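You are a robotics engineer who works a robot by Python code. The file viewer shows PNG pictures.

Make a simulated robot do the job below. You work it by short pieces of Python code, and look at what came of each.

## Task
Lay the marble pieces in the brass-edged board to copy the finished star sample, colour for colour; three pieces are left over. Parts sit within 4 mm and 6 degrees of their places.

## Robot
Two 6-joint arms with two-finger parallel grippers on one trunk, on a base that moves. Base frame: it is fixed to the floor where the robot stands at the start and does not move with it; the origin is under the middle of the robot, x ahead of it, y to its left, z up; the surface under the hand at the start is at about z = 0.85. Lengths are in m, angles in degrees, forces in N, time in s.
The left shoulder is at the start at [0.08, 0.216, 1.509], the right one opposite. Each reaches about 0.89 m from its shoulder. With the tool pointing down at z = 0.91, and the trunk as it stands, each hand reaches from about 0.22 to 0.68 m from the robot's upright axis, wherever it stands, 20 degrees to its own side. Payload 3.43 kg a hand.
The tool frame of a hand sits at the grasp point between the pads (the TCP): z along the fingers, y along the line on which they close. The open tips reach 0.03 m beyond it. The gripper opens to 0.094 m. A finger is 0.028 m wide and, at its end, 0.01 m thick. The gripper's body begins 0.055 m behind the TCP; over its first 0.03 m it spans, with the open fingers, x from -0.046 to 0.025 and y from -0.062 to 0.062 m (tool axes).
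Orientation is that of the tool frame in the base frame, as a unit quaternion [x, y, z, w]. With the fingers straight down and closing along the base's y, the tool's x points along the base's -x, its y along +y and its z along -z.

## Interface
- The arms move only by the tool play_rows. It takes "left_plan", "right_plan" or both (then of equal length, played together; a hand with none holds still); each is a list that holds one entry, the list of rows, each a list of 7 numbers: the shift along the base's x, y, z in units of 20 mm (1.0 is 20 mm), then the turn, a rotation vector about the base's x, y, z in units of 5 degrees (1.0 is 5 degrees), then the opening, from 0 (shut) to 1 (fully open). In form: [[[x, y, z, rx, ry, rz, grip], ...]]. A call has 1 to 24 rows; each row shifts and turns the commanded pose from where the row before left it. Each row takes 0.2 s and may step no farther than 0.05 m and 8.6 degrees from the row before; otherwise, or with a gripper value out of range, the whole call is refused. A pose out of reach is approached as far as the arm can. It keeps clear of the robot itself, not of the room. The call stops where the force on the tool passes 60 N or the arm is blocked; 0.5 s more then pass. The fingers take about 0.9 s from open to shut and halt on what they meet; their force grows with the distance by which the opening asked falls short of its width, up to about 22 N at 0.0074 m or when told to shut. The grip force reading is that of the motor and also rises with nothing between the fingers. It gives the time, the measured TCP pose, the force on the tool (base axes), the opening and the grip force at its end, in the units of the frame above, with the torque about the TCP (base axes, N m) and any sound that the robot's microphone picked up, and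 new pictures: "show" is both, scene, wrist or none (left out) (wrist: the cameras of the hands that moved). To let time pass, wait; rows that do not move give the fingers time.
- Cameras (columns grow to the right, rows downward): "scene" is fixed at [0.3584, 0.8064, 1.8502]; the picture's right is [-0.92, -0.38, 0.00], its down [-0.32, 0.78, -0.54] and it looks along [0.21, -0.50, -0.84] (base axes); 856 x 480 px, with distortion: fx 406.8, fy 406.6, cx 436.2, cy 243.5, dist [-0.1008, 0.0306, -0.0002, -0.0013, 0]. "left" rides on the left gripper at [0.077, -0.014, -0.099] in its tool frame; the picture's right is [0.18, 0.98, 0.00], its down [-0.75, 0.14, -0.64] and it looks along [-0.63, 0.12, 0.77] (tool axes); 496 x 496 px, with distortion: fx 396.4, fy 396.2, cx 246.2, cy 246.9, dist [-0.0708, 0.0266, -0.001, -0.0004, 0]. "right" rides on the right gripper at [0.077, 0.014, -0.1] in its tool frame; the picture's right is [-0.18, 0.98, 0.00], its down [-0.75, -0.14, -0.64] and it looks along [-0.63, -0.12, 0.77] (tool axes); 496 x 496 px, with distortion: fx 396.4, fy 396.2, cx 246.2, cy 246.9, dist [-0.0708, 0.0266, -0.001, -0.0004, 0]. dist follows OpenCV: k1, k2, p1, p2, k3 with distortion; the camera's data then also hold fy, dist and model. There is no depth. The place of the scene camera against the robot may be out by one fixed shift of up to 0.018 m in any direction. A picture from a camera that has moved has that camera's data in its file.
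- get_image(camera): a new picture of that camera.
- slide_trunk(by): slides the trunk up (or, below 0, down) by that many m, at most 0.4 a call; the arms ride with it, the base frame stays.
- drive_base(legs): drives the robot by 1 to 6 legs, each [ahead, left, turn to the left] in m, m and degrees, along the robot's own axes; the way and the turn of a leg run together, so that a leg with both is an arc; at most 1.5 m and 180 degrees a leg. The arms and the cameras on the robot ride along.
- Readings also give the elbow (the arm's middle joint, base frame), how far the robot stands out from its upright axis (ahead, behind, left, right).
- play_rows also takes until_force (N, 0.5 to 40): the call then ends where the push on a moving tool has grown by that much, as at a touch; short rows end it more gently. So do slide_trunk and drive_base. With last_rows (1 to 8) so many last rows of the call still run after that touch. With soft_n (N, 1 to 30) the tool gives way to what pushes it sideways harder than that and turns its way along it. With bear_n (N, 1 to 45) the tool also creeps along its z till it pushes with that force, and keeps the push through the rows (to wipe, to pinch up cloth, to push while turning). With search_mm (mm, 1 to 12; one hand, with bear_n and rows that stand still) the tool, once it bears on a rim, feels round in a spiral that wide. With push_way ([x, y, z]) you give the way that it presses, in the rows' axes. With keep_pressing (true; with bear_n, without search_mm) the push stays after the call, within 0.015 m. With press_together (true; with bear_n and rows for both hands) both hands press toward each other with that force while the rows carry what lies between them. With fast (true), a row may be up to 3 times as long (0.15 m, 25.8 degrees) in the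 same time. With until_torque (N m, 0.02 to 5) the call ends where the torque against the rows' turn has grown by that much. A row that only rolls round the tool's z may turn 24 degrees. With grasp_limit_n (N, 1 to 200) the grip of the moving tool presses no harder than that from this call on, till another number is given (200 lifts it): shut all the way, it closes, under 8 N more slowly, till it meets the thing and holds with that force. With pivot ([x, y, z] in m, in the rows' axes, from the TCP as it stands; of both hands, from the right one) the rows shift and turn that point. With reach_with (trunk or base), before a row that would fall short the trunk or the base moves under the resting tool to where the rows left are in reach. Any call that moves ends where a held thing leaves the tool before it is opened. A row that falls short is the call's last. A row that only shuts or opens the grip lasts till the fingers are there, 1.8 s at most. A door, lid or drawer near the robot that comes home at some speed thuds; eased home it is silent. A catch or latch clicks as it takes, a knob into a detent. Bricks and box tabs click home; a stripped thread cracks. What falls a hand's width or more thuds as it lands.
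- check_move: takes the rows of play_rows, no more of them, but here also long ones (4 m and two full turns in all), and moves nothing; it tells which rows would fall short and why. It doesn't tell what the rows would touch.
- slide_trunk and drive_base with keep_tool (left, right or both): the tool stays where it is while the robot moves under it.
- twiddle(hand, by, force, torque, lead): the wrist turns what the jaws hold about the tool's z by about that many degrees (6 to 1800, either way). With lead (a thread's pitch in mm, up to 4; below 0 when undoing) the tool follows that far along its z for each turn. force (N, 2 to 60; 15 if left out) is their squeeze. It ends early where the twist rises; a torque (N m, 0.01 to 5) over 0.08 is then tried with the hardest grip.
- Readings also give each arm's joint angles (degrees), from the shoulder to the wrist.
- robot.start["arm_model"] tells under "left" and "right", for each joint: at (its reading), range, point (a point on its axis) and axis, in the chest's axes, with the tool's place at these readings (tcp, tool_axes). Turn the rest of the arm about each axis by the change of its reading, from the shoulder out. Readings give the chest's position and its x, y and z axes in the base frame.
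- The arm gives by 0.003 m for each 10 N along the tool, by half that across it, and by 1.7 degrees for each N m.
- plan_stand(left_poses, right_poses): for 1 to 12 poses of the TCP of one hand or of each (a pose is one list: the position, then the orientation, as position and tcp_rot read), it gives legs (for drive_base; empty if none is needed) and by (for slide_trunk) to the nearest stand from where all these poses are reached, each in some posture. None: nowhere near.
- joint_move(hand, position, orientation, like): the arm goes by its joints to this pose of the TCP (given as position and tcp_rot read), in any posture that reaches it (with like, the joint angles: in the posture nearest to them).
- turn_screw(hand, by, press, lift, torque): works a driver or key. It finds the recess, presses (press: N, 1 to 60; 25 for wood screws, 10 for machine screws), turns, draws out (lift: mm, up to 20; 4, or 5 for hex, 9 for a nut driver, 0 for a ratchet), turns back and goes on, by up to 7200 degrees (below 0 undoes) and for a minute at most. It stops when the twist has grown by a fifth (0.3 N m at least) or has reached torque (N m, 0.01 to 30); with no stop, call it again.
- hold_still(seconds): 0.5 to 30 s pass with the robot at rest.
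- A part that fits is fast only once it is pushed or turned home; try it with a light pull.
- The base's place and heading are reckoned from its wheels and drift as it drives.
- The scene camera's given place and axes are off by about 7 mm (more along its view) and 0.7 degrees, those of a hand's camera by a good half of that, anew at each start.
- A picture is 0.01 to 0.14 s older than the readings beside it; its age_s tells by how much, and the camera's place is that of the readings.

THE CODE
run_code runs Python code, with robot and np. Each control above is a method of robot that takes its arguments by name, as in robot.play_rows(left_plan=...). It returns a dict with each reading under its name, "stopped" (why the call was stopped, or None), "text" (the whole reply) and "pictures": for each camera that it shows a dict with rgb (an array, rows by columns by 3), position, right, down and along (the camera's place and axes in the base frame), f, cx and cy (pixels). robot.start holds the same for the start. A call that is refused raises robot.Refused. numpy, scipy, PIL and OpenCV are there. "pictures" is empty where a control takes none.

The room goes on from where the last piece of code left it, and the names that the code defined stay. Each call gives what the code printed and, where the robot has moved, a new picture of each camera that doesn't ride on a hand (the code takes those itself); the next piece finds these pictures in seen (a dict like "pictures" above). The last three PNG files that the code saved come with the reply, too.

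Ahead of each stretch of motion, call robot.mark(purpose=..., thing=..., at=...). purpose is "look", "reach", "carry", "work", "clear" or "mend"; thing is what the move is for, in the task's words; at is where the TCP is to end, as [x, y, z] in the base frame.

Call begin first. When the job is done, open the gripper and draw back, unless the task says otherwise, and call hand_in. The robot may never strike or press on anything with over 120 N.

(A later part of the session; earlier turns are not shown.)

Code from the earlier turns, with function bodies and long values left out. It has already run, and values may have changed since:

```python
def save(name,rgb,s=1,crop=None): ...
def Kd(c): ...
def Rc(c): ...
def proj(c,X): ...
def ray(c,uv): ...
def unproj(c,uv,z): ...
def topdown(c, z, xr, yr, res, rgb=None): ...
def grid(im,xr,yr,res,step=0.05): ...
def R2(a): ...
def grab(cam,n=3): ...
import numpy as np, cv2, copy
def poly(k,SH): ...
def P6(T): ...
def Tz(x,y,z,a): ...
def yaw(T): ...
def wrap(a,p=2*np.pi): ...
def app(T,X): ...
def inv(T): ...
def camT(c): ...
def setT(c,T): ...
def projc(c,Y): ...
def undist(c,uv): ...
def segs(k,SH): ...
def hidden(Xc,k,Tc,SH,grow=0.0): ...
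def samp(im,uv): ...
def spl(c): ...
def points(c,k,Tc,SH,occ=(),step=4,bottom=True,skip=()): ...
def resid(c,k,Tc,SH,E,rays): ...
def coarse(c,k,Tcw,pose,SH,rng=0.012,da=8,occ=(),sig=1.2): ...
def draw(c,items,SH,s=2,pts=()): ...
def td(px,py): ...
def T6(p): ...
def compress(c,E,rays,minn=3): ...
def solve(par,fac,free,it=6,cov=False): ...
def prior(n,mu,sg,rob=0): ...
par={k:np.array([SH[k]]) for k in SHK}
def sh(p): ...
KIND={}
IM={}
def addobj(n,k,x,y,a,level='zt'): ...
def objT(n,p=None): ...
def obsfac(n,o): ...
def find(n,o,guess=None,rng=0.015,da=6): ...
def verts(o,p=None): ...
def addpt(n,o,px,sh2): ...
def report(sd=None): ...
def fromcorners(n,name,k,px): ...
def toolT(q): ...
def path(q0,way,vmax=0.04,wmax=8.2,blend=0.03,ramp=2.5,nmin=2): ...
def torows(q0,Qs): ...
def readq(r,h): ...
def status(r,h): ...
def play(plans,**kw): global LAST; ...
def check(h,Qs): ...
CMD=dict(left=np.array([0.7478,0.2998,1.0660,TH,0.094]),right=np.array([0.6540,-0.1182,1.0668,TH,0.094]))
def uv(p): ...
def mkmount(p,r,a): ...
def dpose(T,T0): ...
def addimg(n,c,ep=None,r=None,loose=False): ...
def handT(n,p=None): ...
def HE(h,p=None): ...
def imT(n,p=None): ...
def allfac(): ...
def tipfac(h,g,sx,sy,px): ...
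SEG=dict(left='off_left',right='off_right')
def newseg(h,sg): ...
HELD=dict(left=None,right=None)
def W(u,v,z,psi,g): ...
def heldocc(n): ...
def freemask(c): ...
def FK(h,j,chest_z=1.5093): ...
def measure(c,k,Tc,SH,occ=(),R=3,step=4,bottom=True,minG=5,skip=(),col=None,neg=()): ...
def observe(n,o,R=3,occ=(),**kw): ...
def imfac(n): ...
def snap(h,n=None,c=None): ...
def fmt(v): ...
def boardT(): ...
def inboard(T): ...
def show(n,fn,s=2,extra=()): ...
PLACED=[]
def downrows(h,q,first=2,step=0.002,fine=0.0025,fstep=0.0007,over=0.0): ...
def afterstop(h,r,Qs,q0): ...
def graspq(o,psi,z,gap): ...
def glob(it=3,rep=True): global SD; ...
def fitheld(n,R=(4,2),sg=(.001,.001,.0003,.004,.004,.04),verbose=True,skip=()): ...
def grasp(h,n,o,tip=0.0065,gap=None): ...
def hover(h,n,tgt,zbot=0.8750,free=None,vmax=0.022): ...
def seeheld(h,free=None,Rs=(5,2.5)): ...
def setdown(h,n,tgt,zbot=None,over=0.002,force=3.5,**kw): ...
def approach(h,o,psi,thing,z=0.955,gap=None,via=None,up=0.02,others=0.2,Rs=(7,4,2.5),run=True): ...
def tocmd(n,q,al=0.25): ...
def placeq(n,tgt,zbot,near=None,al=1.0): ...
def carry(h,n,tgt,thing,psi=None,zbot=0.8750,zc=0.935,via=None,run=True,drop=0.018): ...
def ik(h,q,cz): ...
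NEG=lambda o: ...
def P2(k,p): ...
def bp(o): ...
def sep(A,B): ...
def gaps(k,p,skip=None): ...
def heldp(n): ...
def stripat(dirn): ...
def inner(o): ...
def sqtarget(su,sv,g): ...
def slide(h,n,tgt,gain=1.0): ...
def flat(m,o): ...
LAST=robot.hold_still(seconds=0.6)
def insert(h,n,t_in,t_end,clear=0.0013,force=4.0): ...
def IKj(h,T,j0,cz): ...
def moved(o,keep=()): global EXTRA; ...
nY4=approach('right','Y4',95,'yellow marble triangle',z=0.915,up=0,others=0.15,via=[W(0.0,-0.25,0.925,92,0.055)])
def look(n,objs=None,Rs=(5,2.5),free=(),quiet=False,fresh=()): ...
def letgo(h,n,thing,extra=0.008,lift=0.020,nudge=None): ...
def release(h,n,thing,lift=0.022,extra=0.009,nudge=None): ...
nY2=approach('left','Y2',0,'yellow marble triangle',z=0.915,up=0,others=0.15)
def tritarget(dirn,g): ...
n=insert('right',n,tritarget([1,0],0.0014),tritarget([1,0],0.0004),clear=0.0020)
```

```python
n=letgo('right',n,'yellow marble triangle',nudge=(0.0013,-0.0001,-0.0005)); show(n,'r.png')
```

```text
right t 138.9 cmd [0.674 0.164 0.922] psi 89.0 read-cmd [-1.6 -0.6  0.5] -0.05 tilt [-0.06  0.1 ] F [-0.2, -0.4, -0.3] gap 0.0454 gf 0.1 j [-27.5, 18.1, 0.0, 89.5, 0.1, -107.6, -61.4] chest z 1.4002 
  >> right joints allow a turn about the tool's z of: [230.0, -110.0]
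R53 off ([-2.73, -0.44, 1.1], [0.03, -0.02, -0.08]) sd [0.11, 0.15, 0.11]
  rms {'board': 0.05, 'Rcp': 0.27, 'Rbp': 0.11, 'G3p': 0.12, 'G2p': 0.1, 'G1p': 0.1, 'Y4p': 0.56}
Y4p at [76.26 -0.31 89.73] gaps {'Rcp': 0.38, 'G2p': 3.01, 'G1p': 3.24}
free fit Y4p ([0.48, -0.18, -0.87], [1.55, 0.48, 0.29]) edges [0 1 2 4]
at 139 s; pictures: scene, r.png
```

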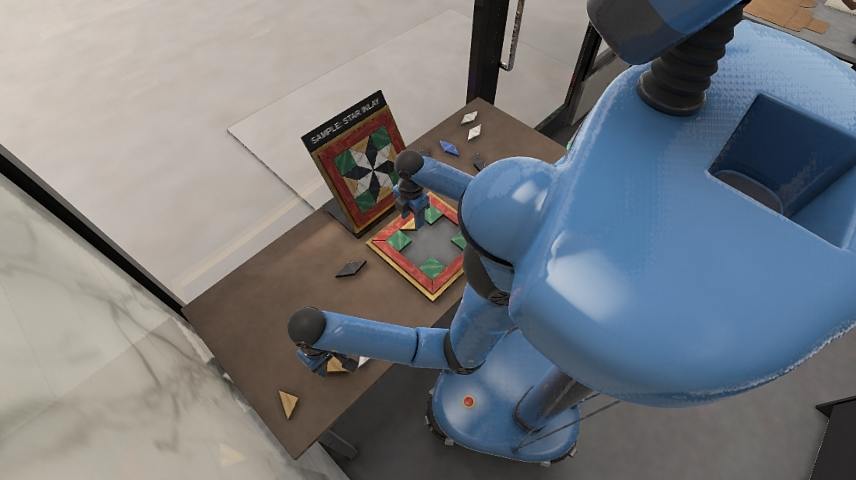

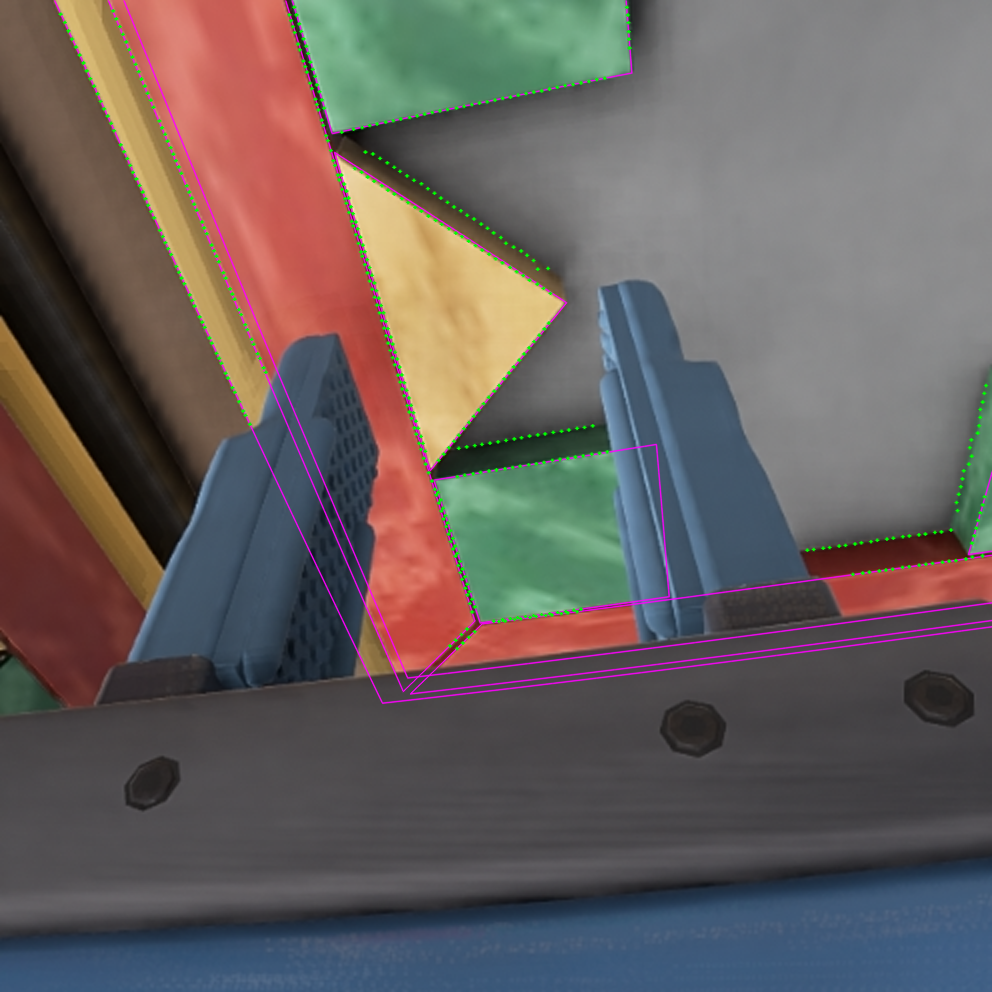

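```python
SETTLED=dict(left=['L42','L43','L47','L48','L31'],right=['R37','R38','R52','R53'])
def resettle():
    for h in SETTLED:
        par[SEG[h]]=np.mean([par['i_'+m] for m in SETTLED[h][-8:]],0); print(h,'steady offset',fmt(par[SEG[h]]))
resettle()
nY3=approach('right','Y3',77,'yellow marble triangle',z=0.915,up=0,others=0.12); show(nY3,'l.png')
n=grasp('right',nY3,'Y3',tip=0.0075)
assert abs(LAST['right_finger_gap']-0.0363)<0.0012
n=carry('right',n,tritarget([0,-1],0.0025),'yellow marble triangle',psi=0,zc=0.925); print(gaps('T',heldp(n))); show(n,'r.png')
```

```text
left steady offset ([-0.61, -0.78, -0.23], [-0.05, -0.04, -0.07])
right steady offset ([-2.32, -0.62, 0.66], [-0.04, -0.06, -0.13])
8 rows; psi 77.5; every row is in reach
right t 140.8 cmd [0.4958 0.0062 0.915 ] psi 76.6 read-cmd [-2.4 -0.6 -1.3] -0.20 tilt [0.26 0.  ] F [0.2, 0.6, -0.2] gap 0.0526 gf 0.1 j [-0.1, -7.0, 0.0, 119.0, 0.0, -111.8, -76.3] chest z 1.4002 
  >> right joints allow a turn about the tool's z of: [240.0, -90.0]
R54 off ([-3.63, -0.84, 0.63], [-0.08, -0.16, -0.19]) sd [0.12, 0.12, 0.25]
  rms {'Y3': 0.33}
right t 143.1 cmd [0.4986 0.0069 0.8865] psi 76.5 read-cmd [-2.3  1.4  1.2] -0.18 tilt [ 0.11 -0.2 ] F [-0.5, 0.2, -0.2] gap 0.0366 gf 21.4 j [-0.6, -7.5, 0.0, 114.3, -0.1, -106.7, -75.9] chest z 1.4002 
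  >> right joints allow a turn about the tool's z of: [240.0, -90.0]
R55 off ([-2.65, 0.05, 0.51], [-0.13, -0.04, -0.15]) sd [0.42, 0.42, 0.42]
  rms {}
held Y3 moved ([1.26, -0.01, -0.09], [-0.03, 0.08, 0.02]) size -0.44 edges [0 1 2] rms 0.09 | pos [  0.7   -0.38 -26.01] tilt [-0.01 -0.08] yaw 0.02
14 rows; psi 0.2; every row is in reach
right t 146.3 cmd [0.5755 0.1251 0.9118] psi -0.7 read-cmd [-1.4 -1.3  0.7] -0.29 tilt [-0.07 -0.34] F [-0.2, 0.6, 0.2] gap 0.0366 gf 21.5 j [-23.0, 2.4, 0.0, 108.3, -0.3, -110.8, 23.8] chest z 1.4002 
  >> right joints allow a turn about the tool's z of: [140.0, -190.0]
held Y3 moved ([1.32, 0.05, -0.08], [-0.04, 0.11, 0.04]) size -0.40 edges [0 1 2] rms 0.11 | pos [  0.76  -0.32 -25.99] tilt [ 0.02 -0.07] yaw 0.04
R56 off ([-1.64, -0.5, 0.14], [-0.26, 0.11, -0.2]) sd [0.16, 0.11, 0.12]
  rms {'board': 0.13, 'Rdp': 0.46, 'G4p': 0.29, 'G1p': 0.1, 'Y4p': 0.17, 'G2p': 0.02}
  shifted {'G4p': [-0.22, -0.31]}
held at [  0.86 -73.82   0.08] underside 0.8745 tilt [0.1  0.19] tips 0.8819
{'Rdp': 2.87, 'G4p': 3.67, 'G1p': 1.99}
at 146 s; pictures: scene, l.png, r.png
```

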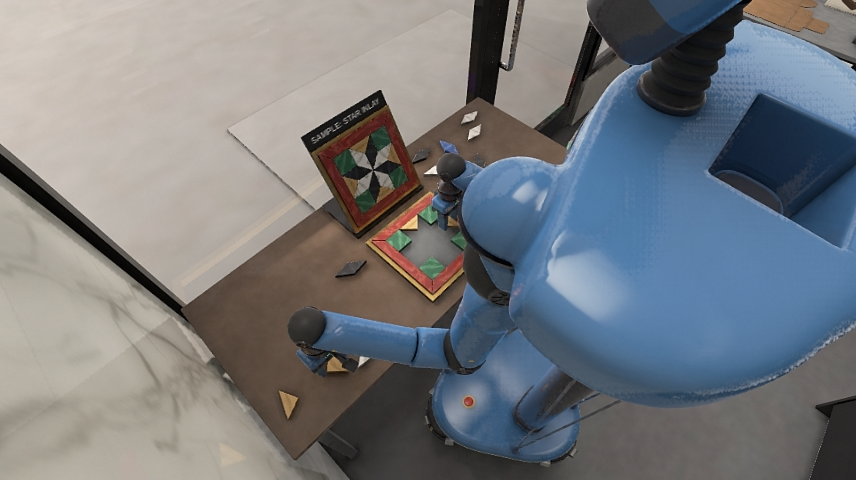

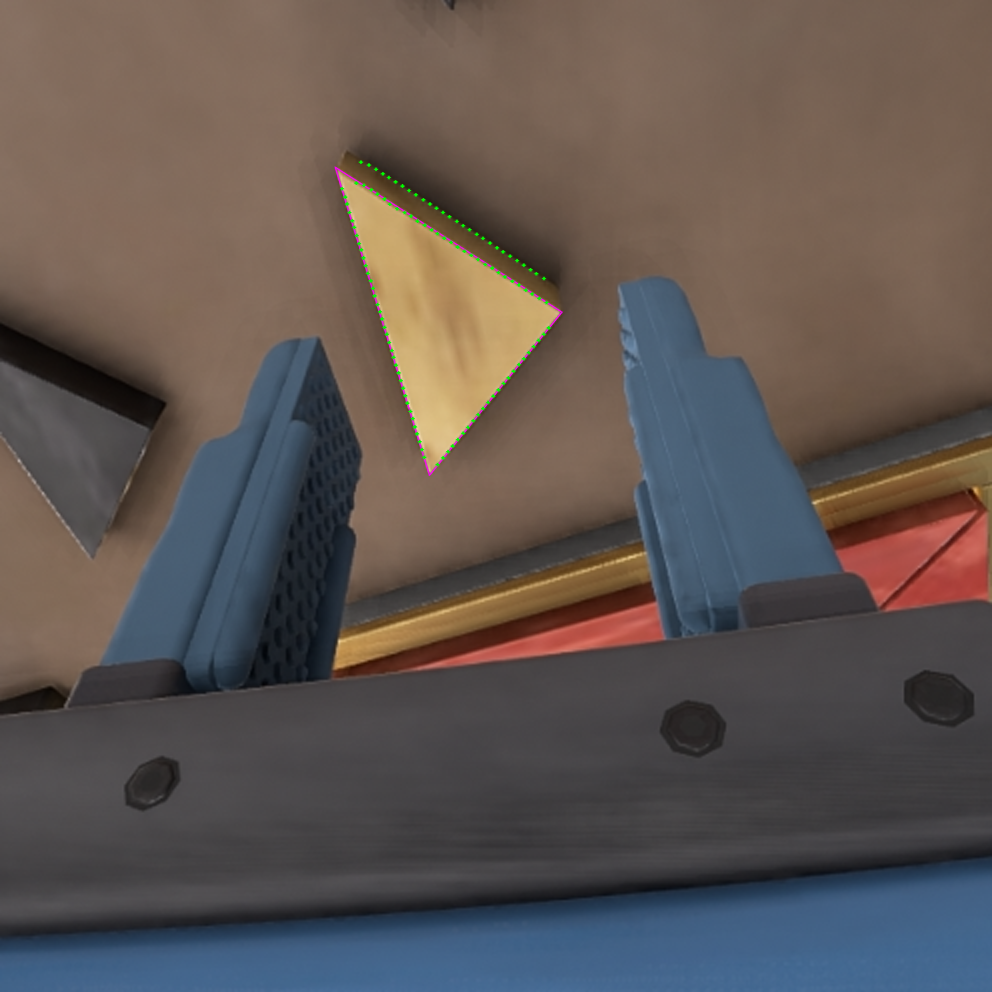

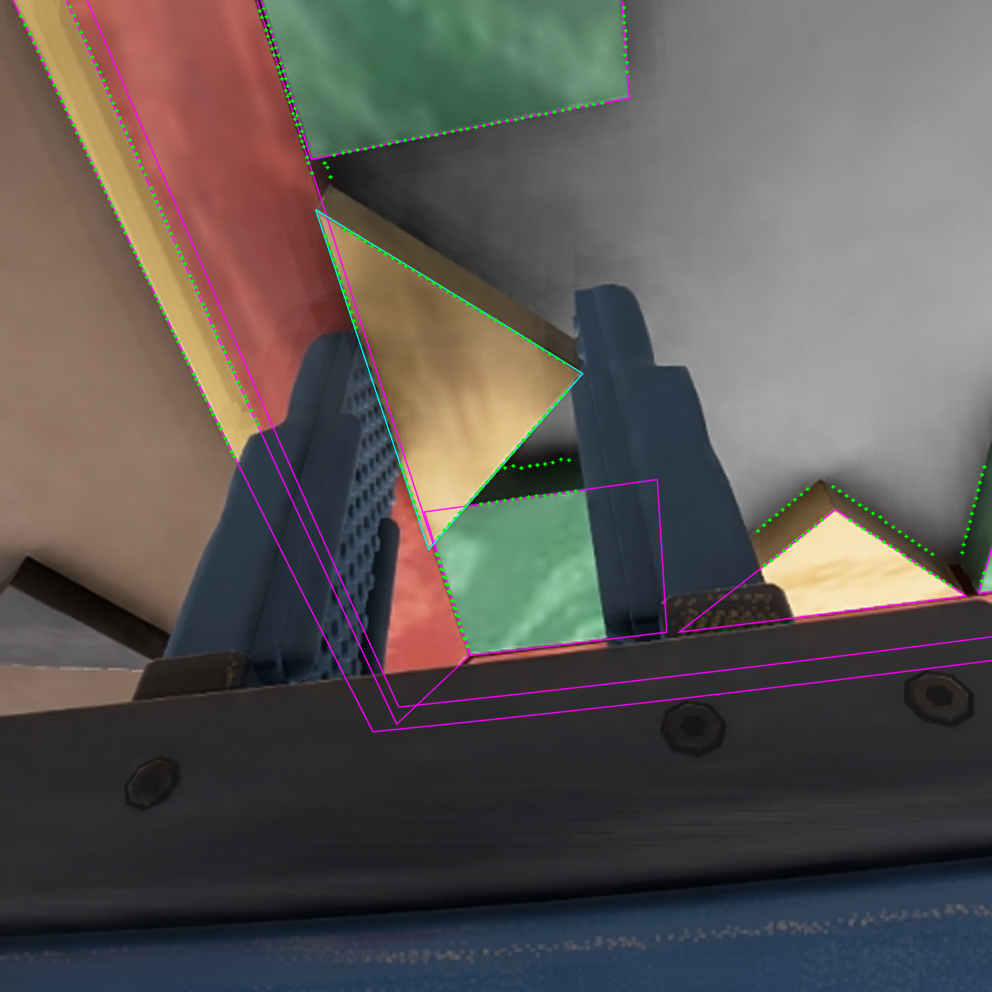

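```python
def insert(h,n,t_in,t_end,clear=0.0019,force=4.0,al=0.4):
    top=par['zf'][0]+par['t'][0]; Th=HELD[h][1]; depth=0.03-Th[2,3]
    zend=top+clear+depth-par['t'][0]
    qa=placeq(n,t_in,top+0.0018,al=(1+al)/2); qb=placeq(n,t_in,top-0.0015,al=al); qc=placeq(n,t_end,zend,al=al); c=CMD[h].copy()
    print('step mm (u,v,z)',(R2(-par['o_board'][2])@(qa-c)[:2]*1000).round(2),round((qa-c)[2]*1000,2),'deg %.2f'%np.degrees(qa[3]-c[3]),'underside to %.4f'%zend)
    L=lambda a,b,m:[a+(b-a)*(i+1)/m for i in range(m)]
    if qa[2]>c[2]-0.0004: qa[2]=c[2]-0.0004
    big=np.linalg.norm((qa-c)[:2])>0.0008 or abs(qa[3]-c[3])>0.008
    Qs=np.array(L(c,qa,3 if big else 2)+L(qa,qb,3)+L(qb,qc,3))
    r=play({h:Qs},until_force=force)
    if r['stopped']: afterstop(h,r,Qs,c)
    m=seeheld(h); print('gaps',gaps(KIND[HELD[h][0]],heldp(m))); IM[m]['ok']=not r['stopped'] and (handT(m)@HELD[h][1])[2,3]-par['t'][0]<top-0.003
    if IM[m]['ok']: SETTLED[h].append(m)
    return m
def finish(h,n,tgt,thing,tol=0.0004):
    assert IM[n]['ok']
    d=(tgt-heldp(n))[:2]; dz=par['zf'][0]+par['t'][0]+0.0017-(handT(n)[2,3]-0.03)
    if np.linalg.norm(d)<tol: d=d*0
    if -0.0005<dz<0.0004: dz=0
    print('nudge',(d*1000).round(2),round(dz*1000,2)); assert np.linalg.norm(d)<0.0025
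    m=letgo(h,n,thing,nudge=(d[0],d[1],dz) if (d.any() or dz) else None); SETTLED[h].append(m); return m
n=insert('right',n,tritarget([0,-1],0.0018),tritarget([0,-1],0.0005))
n=finish('right',n,tritarget([0,-1],0.0004),'yellow marble triangle'); show(n,'r.png')
```

```text
step mm (u,v,z) [-0.56 -0.96] -1.81 deg -0.02 underside to 0.8655
right t 148.6 cmd [0.5743 0.1232 0.9025] psi -0.7 read-cmd [-1.2 -1.2 -0.3] -0.05 tilt [-0.16 -0.2 ] F [-0.1, 0.9, -0.1] gap 0.0366 gf 22.1 j [-22.8, 1.7, 0.0, 107.3, -0.3, -109.2, 23.4] chest z 1.4002 
  >> right joints allow a turn about the tool's z of: [140.0, -190.0]
held Y3 moved ([1.3, 0.07, -0.08], [-0.05, 0.08, 0.04]) size -0.40 edges [0 1 2] rms 0.11 | pos [  0.74  -0.3  -25.99] tilt [-0.   -0.06] yaw 0.04
R57 off ([-2.62, -0.55, -0.33], [-0.25, 0.16, -0.08]) sd [0.15, 0.11, 0.11]
  rms {'board': 0.02, 'Rdp': 0.31, 'G4p': 0.2, 'G1p': 0.05, 'Y4p': 0.18}
held at [ -0.45 -76.39   0.19] underside 0.8647 tilt [0.14 0.2 ] tips 0.8722
gaps {'Rdp': 0.21, 'G4p': 2.24, 'G1p': 3.29}
nudge [0.64 0.12] 0.58
right t 150.6 cmd [0.5749 0.1231 0.9231] psi -0.7 read-cmd [-2.4  0.5 -0.7] -0.05 tilt [-0.16 -0.2 ] F [-0.6, 0.2, 0.0] gap 0.0456 gf 0.1 j [-22.8, 2.5, 0.0, 110.2, -0.3, -112.8, 23.4] chest z 1.4002 
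  >> right joints allow a turn about the tool's z of: [140.0, -190.0]
R58 off ([-3.08, -0.23, -0.22], [-0.29, 0.07, -0.05]) sd [0.15, 0.11, 0.11]
  rms {'board': 0.05, 'Rcp': 0.07, 'Rdp': 0.33, 'G4p': 0.14, 'G2p': 0.09, 'G1p': 0.11, 'Y4p': 0.26, 'Y3p': 0.49}
  shifted {'Y3p': [-0.93, -0.02]}
Y3p at [ -0.73 -76.28   0.07] gaps {'Rdp': 0.36, 'G4p': 1.96, 'G1p': 3.56}
free fit Y3p ([0.54, -0.12, -0.99], [0.64, 1.14, -0.0]) edges [0 1 2 4]
at 151 s; pictures: scene, r.png
```

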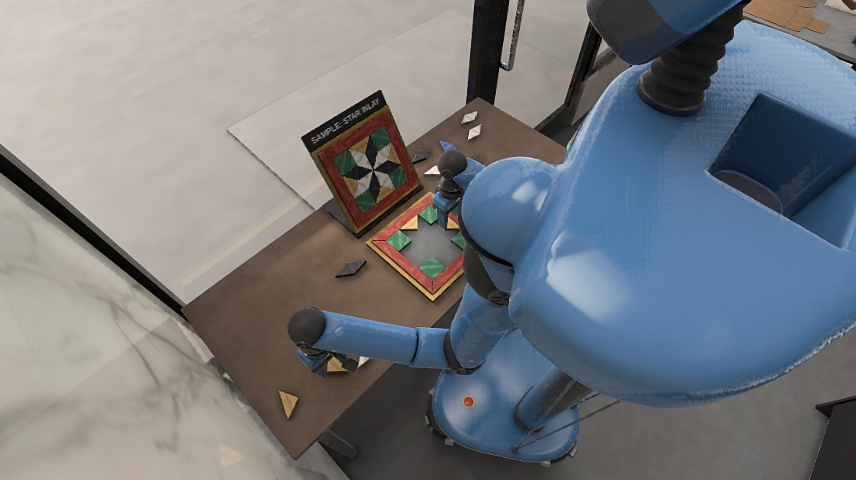

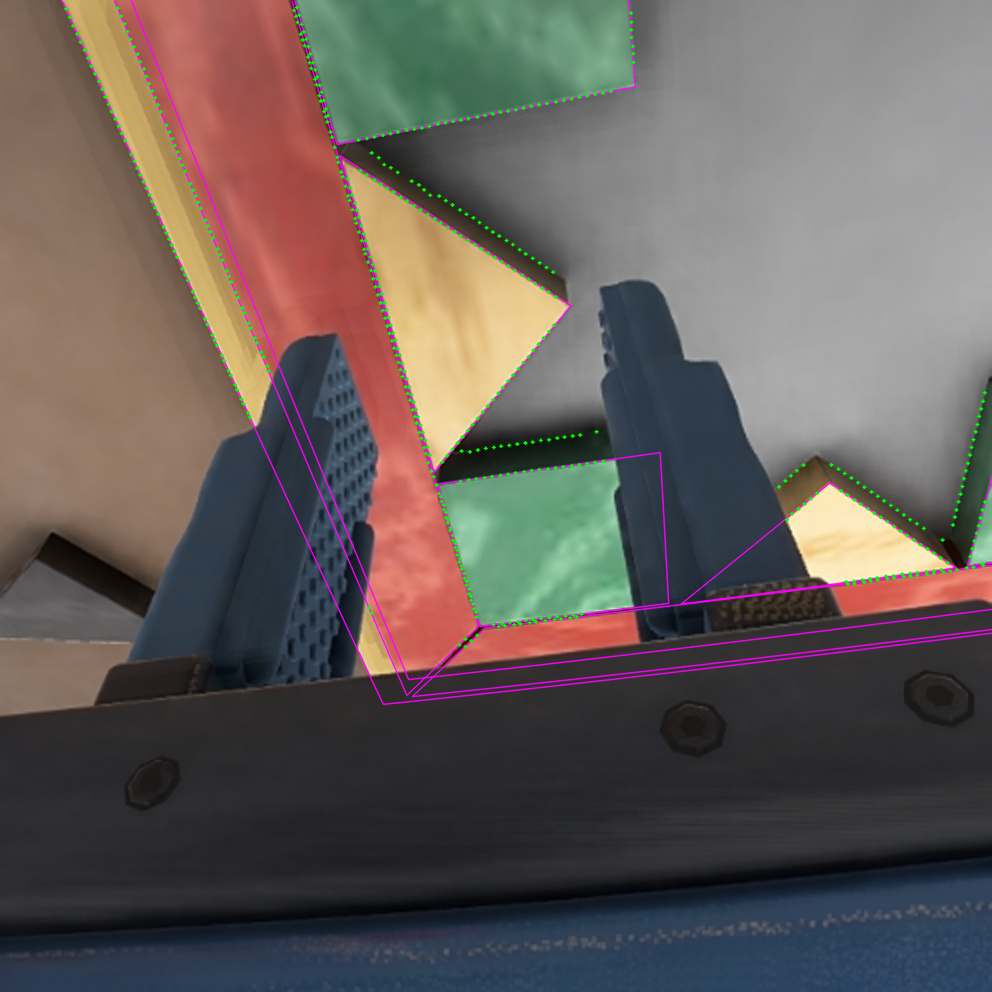

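```python
resettle()
nB4=approach('right','B4',60,'black marble diamond',z=0.915,up=0,others=0.1); show(nB4,'r.png')
robot.mark(purpose='reach',thing='yellow marble triangle',at=[*par['o_Y2'][:2].tolist(),0.8875])
n=grasp('left',nY2,'Y2',tip=0.0075)
assert abs(LAST['left_finger_gap']-0.0364)<0.0012
n=carry('left',n,tritarget([-1,0],0.0025),'yellow marble triangle',psi=-90,zc=0.925); print(gaps('T',heldp(n))); show(n,'l.png')
```

```text
left steady offset ([-0.61, -0.78, -0.23], [-0.05, -0.04, -0.07])
right steady offset ([-2.5, -0.55, 0.35], [-0.11, -0.0, -0.11])
10 rows; psi 67.3; every row is in reach
right t 153.2 cmd [ 0.4367 -0.0821  0.915 ] psi 66.3 read-cmd [-0.9 -1.1  1.1] -0.04 tilt [-0.3   0.12] F [0.2, 0.3, 0.4] gap 0.0577 gf 0.1 j [20.1, -7.2, 0.0, 119.3, -0.2, -112.3, -86.6] chest z 1.4002 
  >> right joints allow a turn about the tool's z of: [250.0, -80.0]
R59 off ([-2.33, -1.13, 0.9], [-0.01, 0.24, -0.02]) sd [0.11, 0.11, 0.22]
  rms {'B4': 0.48}
left t 155.5 cmd [0.6966 0.6243 0.8874] psi 0.5 read-cmd [-2.  -0.3 -0.2] -0.19 tilt [ 0.11 -0.02] F [1.0, -0.3, -0.2] gap 0.0366 gf 22.1 j [39.8, -1.8, 0.0, 108.4, 0.1, -106.6, -39.6] chest z 1.4002 
  >> left joints allow a turn about the tool's z of: [130.0, -210.0]
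L60 off ([-1.26, -1.05, -0.66], [-0.07, -0.05, -0.25]) sd [0.06, 0.08, 0.18]
  rms {'W1': 0.32, 'Y1': 0.04}
held Y2 moved ([0.74, -0.24, 0.02], [-0.02, -0.09, -0.21]) size +0.03 edges [0 1 2] rms 0.12 | pos [  0.64   0.05 -25.62] tilt [-0.02 -0.03] yaw -0.01
17 rows; psi -89.9; every row is in reach
left t 159.2 cmd [0.5348 0.221  0.9123] psi -90.8 read-cmd [-1.3 -1.4  0.7] -0.26 tilt [0. 0.] F [0.0, -0.2, -0.4] gap 0.0366 gf 21.4 j [-39.8, -1.2, 0.0, 112.2, 0.0, -111.1, -51.2] chest z 1.4002 
  >> left joints allow a turn about the tool's z of: [120.0, -220.0]
held Y2 moved ([0.53, 0.16, -0.07], [0.02, 0.09, 0.11]) size -0.22 edges [0 1 2] rms 0.06 | pos [  0.43   0.46 -25.7 ] tilt [ 0.16 -0.06] yaw 0.32
L61 off ([-1.12, -0.9, -0.56], [0.05, 0.02, -0.19]) sd [0.1, 0.15, 0.12]
  rms {'board': 0.09, 'Rap': 0.41, 'G3p': 0.23, 'G4p': 0.07, 'G1p': 0.09}
  shifted {'Rap': [-0.38, -0.02], 'G3p': [0.45, 0.15]}
held at [-73.15  -0.94 -89.73] underside 0.8746 tilt [-0.11 -0.18] tips 0.8817
{'Rap': 2.69, 'G3p': 2.98, 'G4p': 2.59}
at 159 s; pictures: scene, r.png, l.png
```

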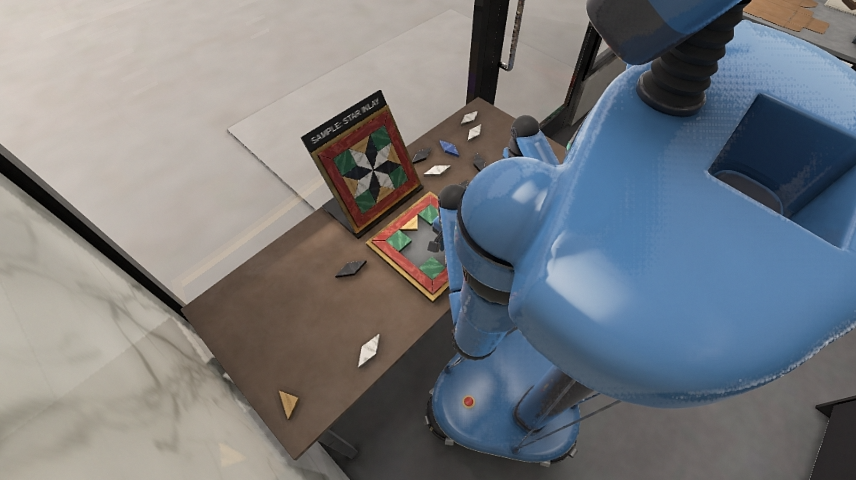

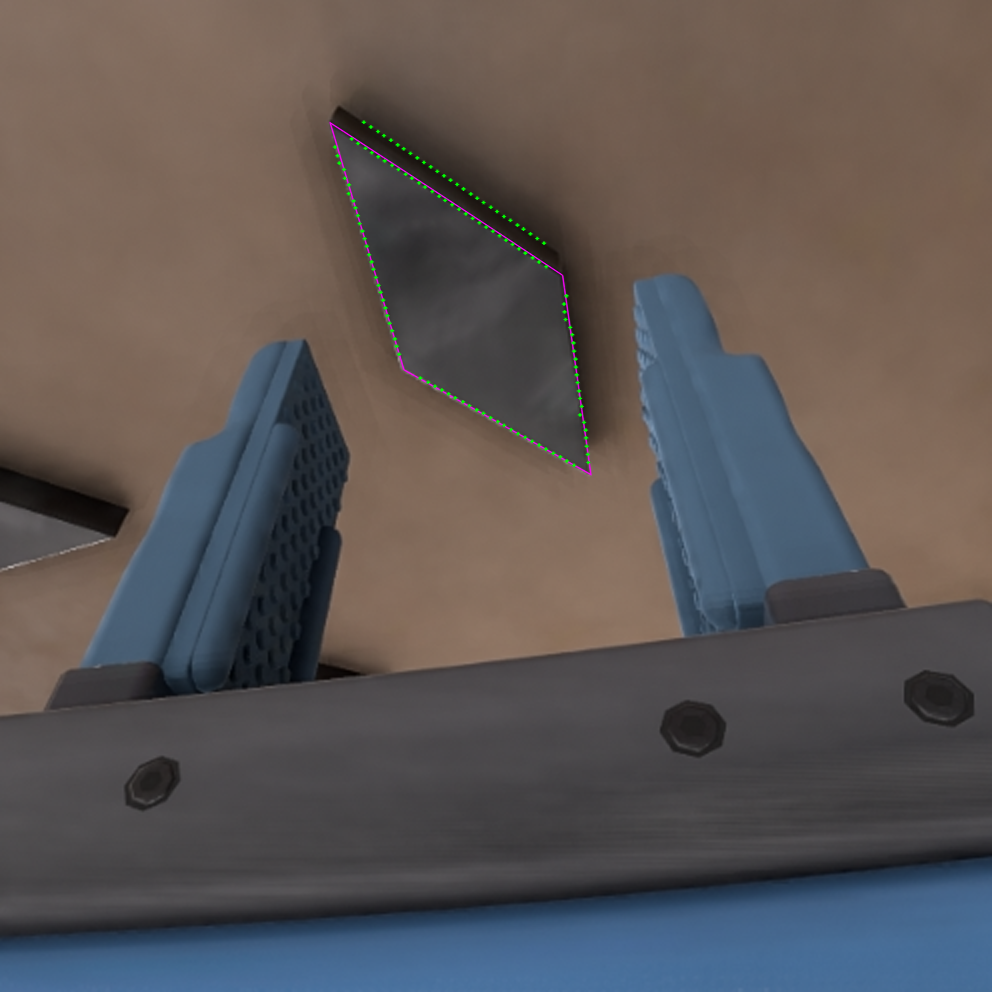

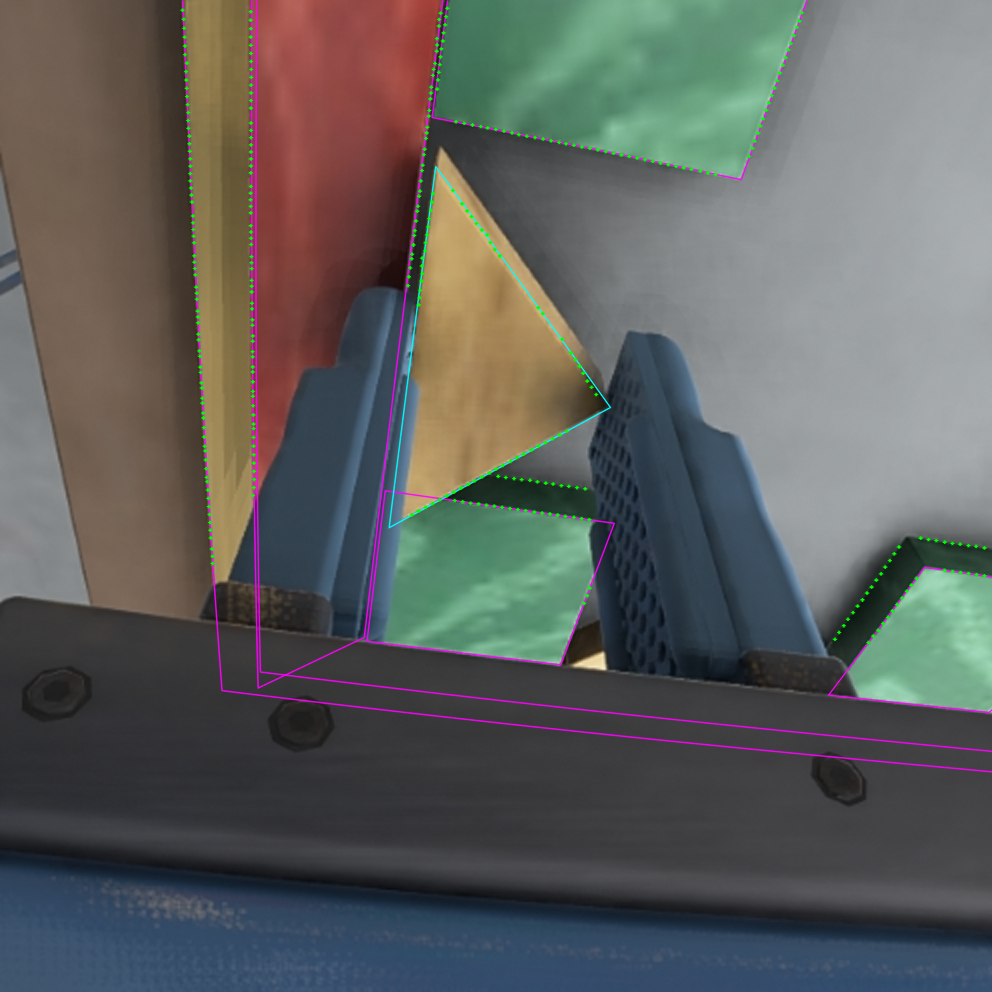

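```python
n=insert('left',n,tritarget([-1,0],0.0018),tritarget([-1,0],0.0004))
n=finish('left',n,tritarget([-1,0],0.0003),'yellow marble triangle'); show(n,'s.png')
assert abs(inboard(objT('Y2p'))[0]+75.5)<1.5
nY1=approach('left','Y1',-19,'yellow marble triangle',z=0.915,up=0,others=0.1); show(nY1,'r.png')
n=grasp('left',nY1,'Y1',tip=0.0075)
assert abs(LAST['left_finger_gap']-0.0364)<0.0012
n=carry('left',n,tritarget([0,1],0.0025),'yellow marble triangle',psi=0,zc=0.925); print(gaps('T',heldp(n))); show(n,'l.png')
```

```text
step mm (u,v,z) [-1.19 -0.  ] -1.85 deg -0.27 underside to 0.8658
left t 161.2 cmd [0.5323 0.222  0.9033] psi -91.1 read-cmd [-1.8 -0.8 -0.7] -0.15 tilt [ 0.16 -0.03] F [2.2, -0.3, 0.2] gap 0.0366 gf 21.7 j [-40.2, -2.0, 0.0, 111.7, -0.1, -109.6, -51.0] chest z 1.4002 
  >> left joints allow a turn about the tool's z of: [120.0, -220.0]
held Y2 moved ([0.52, 0.03, -0.01], [-0.0, 0.05, 0.02]) size -0.01 edges [0 1 2] rms 0.11 | pos [  0.42   0.32 -25.64] tilt [ 0.12 -0.04] yaw 0.23
L62 off ([-1.51, -0.4, 0.51], [0.0, -0.14, -0.06]) sd [0.1, 0.15, 0.11]
  rms {'board': 0.16, 'Rap': 0.15, 'G3p': 0.24, 'G4p': 0.05, 'G1p': 0.09}
  shifted {'Rap': [-0.49, -0.05]}
held at [-76.49  -0.71 -89.97] underside 0.8667 tilt [-0.23 -0.1 ] tips 0.8738
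gaps {'Rap': -0.03, 'G3p': 2.88, 'G4p': 2.99}
nudge [ 0. -0.] -1.07
left t 163.1 cmd [0.5323 0.222  0.9222] psi -91.1 read-cmd [-1.4 -1.4  0.4] -0.06 tilt [ 0.06 -0.1 ] F [0.2, -0.4, 0.2] gap 0.0455 gf 0.1 j [-40.2, -1.3, 0.0, 114.2, -0.1, -112.9, -51.0] chest z 1.4002 
  >> left joints allow a turn about the tool's z of: [120.0, -220.0]
L63 off ([-1.59, -0.27, -0.1], [0.02, -0.12, -0.08]) sd [0.1, 0.14, 0.1]
  rms {'board': 0.22, 'Rap': 0.16, 'Rdp': 0.11, 'G3p': 0.05, 'G4p': 0.1, 'G1p': 0.08, 'Y2p': 0.38, 'Y3p': 0.12}
  shifted {'Rap': [1.05, 0.27], 'Y2p': [1.61, 0.64]}
Y2p at [-74.88  -0.07 -89.34] gaps {'Rap': 0.1, 'G3p': 2.4, 'G4p': 3.32}
free fit Y2p ([0.42, 0.23, -0.66], [-1.28, 0.92, -0.27]) edges [0 1 2 4]
16 rows; psi -19.4; every row is in reach
left t 167.4 cmd [0.7483 0.7377 0.915 ] psi -20.3 read-cmd [-1.1  0.3  0.4] -0.18 tilt [ 0.32 -0.12] F [0.4, -0.2, 0.5] gap 0.0554 gf 0.0 j [52.0, 13.6, 0.0, 94.6, 0.3, -108.1, -72.3] chest z 1.4002 
  >> left joints allow a turn about the tool's z of: [100.0, -240.0]
L64 off ([-1.17, -0.7, 0.93], [-0.16, -0.21, -0.12]) sd [0.13, 0.09, 0.24]
  rms {'Y1': 0.17}
left t 169.3 cmd [0.749  0.7385 0.887 ] psi -20.2 read-cmd [-2.4 -0.4  0.1] -0.32 tilt [ 0.28 -0.23] F [-0.4, 0.0, 0.7] gap 0.0363 gf 21.8 j [52.1, 13.0, 0.0, 90.3, 0.3, -103.2, -72.4] chest z 1.4002 
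  >> left joints allow a turn about the tool's z of: [100.0, -240.0]
held Y1 moved ([-0.3, 0.7, -0.1], [0.12, -0.0, -0.12]) size -0.26 edges [0 1 2] rms 0.27 | pos [  0.62  -0.03 -25.59] tilt [0.25 0.1 ] yaw -179.99
18 rows; psi 0.2; every row is in reach
left t 173.2 cmd [0.6305 0.261  0.9123] psi -0.8 read-cmd [-1.5 -1.8 -1.2] -0.34 tilt [0. 0.] F [0.4, -0.6, -1.0] gap 0.0363 gf 22.5 j [-23.5, 2.6, 0.0, 108.0, 0.0, -110.6, 22.5] chest z 1.4002 
  >> left joints allow a turn about the tool's z of: [190.0, -150.0]
held Y1 moved ([-0.75, 0.58, -0.19], [-0.03, -0.08, -0.14]) size -0.64 edges [0 1 2] rms 0.11 | pos [  1.07   0.1  -25.68] tilt [ 0.33 -0.05] yaw 179.99
L66 off ([-2.76, -0.95, -0.87], [0.02, 0.05, -0.23]) sd [0.16, 0.1, 0.11]
  rms {'board': 0.05, 'Rbp': 0.53, 'G3p': 0.08, 'G2p': 0.1, 'Y4p': 0.12, 'G1p': 0.05}
held at [ -1.08  72.52 179.92] underside 0.8743 tilt [ 0.34 -0.19] tips 0.8814
{'Rbp': 3.16, 'G3p': 1.33, 'G2p': 4.4}
at 173 s; pictures: scene, s.png, r.png, l.png
```

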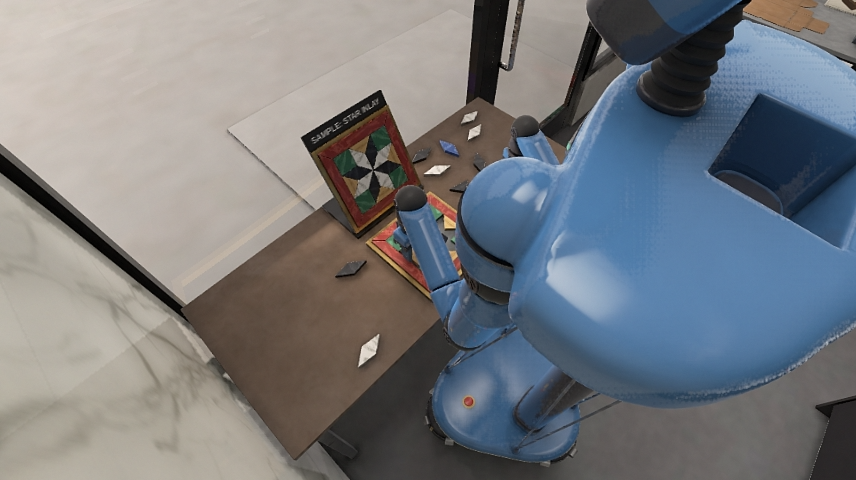

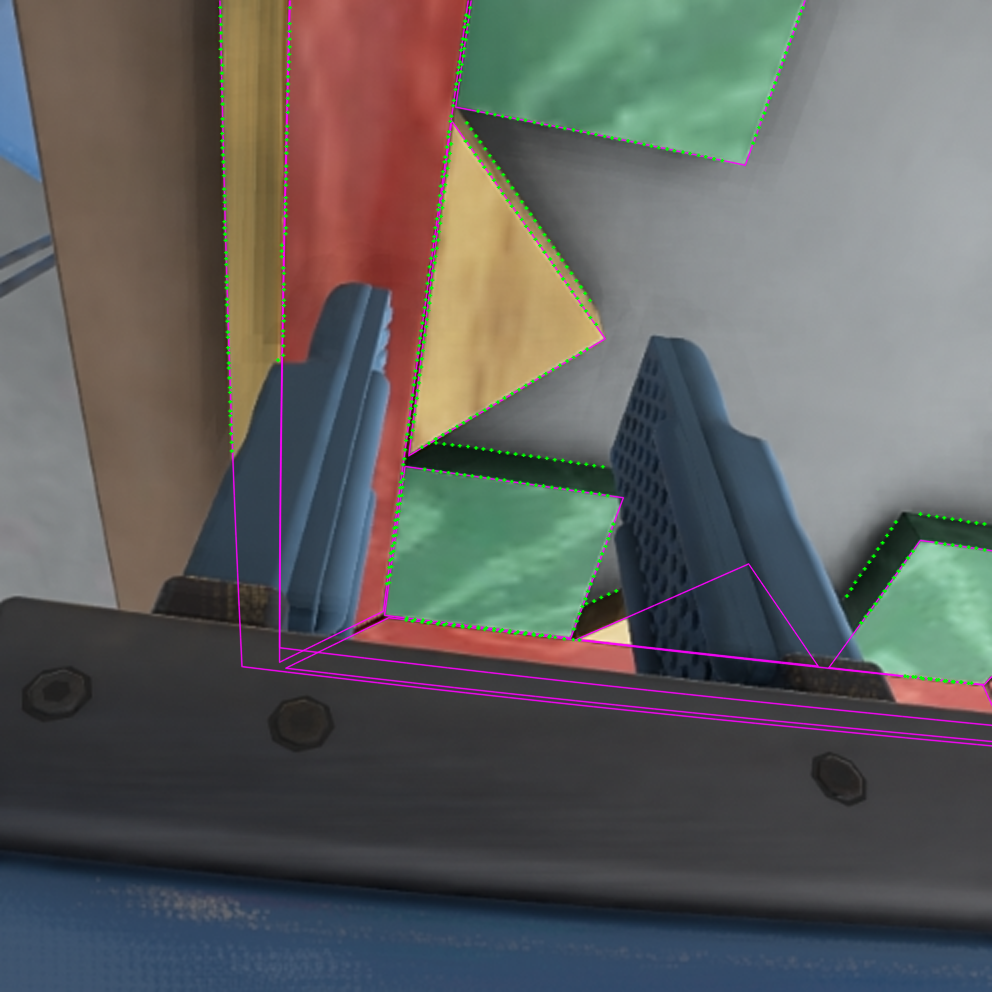

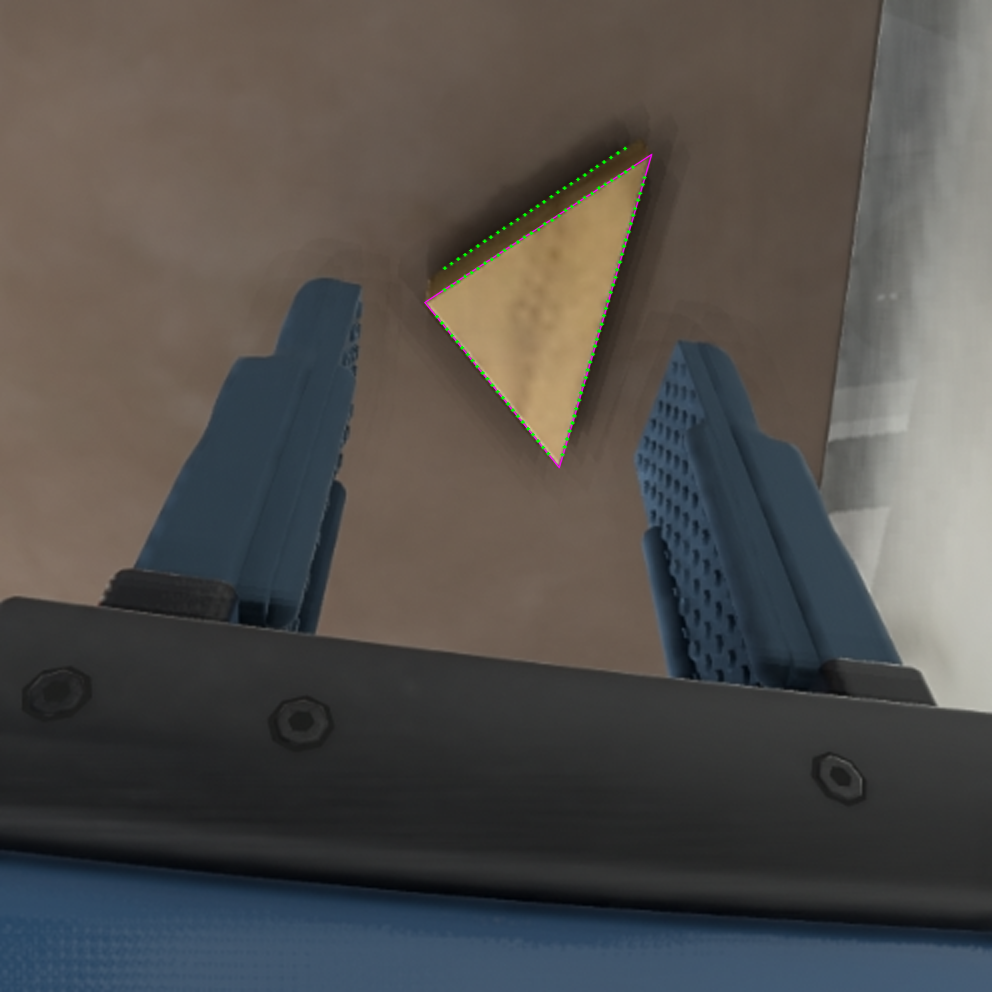

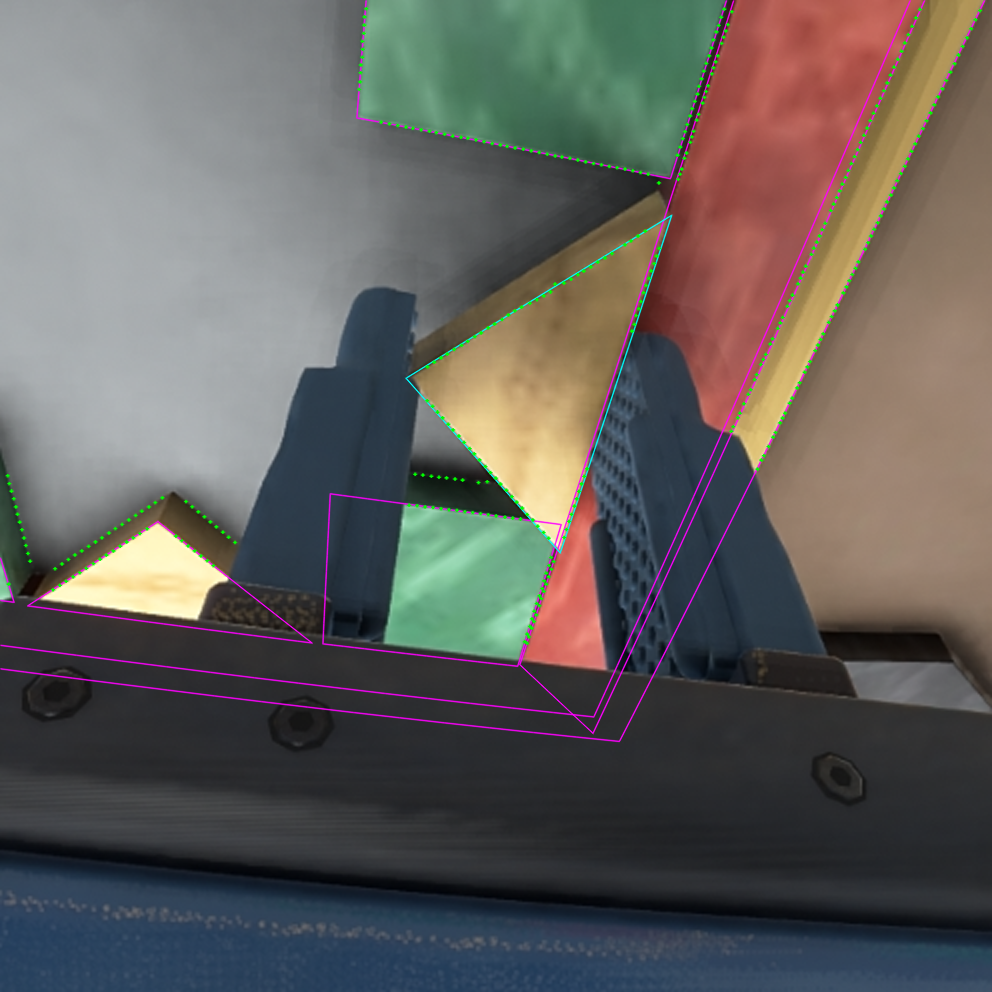

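```python
resettle()
n=insert('left',n,tritarget([0,1],0.002),tritarget([0,1],0.0007))
n=finish('left',n,tritarget([0,1],0.0006),'yellow marble triangle',tol=0.0005); show(n,'l.png')
print({o:inboard(objT(o)).tolist() for o in PLACED})
```

```text
left steady offset ([-0.88, -0.65, -0.1], [-0.04, -0.06, -0.07])
right steady offset ([-2.5, -0.55, 0.35], [-0.11, -0.0, -0.11])
step mm (u,v,z) [1.18 0.88] -1.66 deg 0.04 underside to 0.8658
left t 175.4 cmd [0.6318 0.2625 0.9033] psi -0.8 read-cmd [-1.6 -1.  -0.3] -0.38 tilt [0. 0.] F [-0.4, -0.4, -1.0] gap 0.0363 gf 21.9 j [-23.0, 2.3, 0.0, 106.7, 0.0, -109.1, 22.0] chest z 1.4002 
  >> left joints allow a turn about the tool's z of: [190.0, -150.0]
held Y1 moved ([-0.72, 0.58, -0.18], [-0.02, -0.06, -0.17]) size -0.62 edges [0 1 2] rms 0.08 | pos [  1.04   0.1  -25.68] tilt [ 0.31 -0.04] yaw 179.97
L67 off ([-1.67, -0.8, -0.58], [0.05, 0.04, -0.26]) sd [0.16, 0.1, 0.11]
  rms {'board': 0.03, 'Rbp': 0.58, 'G3p': 0.03, 'G2p': 0.08, 'Y4p': 0.15}
held at [  0.53  74.98 179.9 ] underside 0.8656 tilt [ 0.31 -0.2 ] tips 0.8728
gaps {'Rbp': 0.59, 'G3p': 3.0, 'G2p': 2.8}
nudge [0. 0.] 0
left t 177.1 cmd [0.6318 0.2625 0.9233] psi -0.8 read-cmd [-2.5 -0.3 -0.9] -0.38 tilt [0. 0.] F [0.0, 0.0, 0.2] gap 0.0457 gf 0.1 j [-23.0, 3.0, 0.0, 109.8, 0.0, -112.7, 22.0] chest z 1.4002 
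  >> left joints allow a turn about the tool's z of: [190.0, -150.0]
L68 off ([-2.66, -0.2, 0.19], [-0.0, -0.02, -0.27]) sd [0.15, 0.1, 0.11]
  rms {'board': 0.06, 'Rcp': 0.24, 'Rbp': 0.32, 'G3p': 0.07, 'G2p': 0.09, 'G1p': 0.05, 'Y4p': 0.24, 'Y1p': 0.41}
  shifted {'Rcp': [0.32, 0.01], 'Y1p': [-0.5, -0.38]}
Y1p at [  0.03  74.6  179.47] gaps {'Rbp': 0.67, 'G3p': 2.76, 'G2p': 3.17}
free fit Y1p ([-0.7, -0.12, -1.29], [1.04, -0.28, -0.02]) edges [0 1 2 3]
{'Rcp': [110.45, -0.43, 89.89], 'Rbp': [0.8, 108.88, -179.98], 'Rap': [-108.7, -0.0, -90.05], 'Rdp': [0.85, -110.02, 0.15], 'G3p': [-67.19, 66.5, 89.97], 'G4p': [-67.0, -68.25, 89.94], 'G2p': [68.21, 66.87, 0.48], 'G1p': [67.83, -68.59, -0.26], 'Y4p': [76.83, -0.62, 89.75], 'Y3p': [-0.62, -76.4, 0.25], 'Y2p': [-74.88, -0.07, -89.34], 'Y1p': [0.03, 74.6, 179.47]}
at 177 s; pictures: scene, l.png
```

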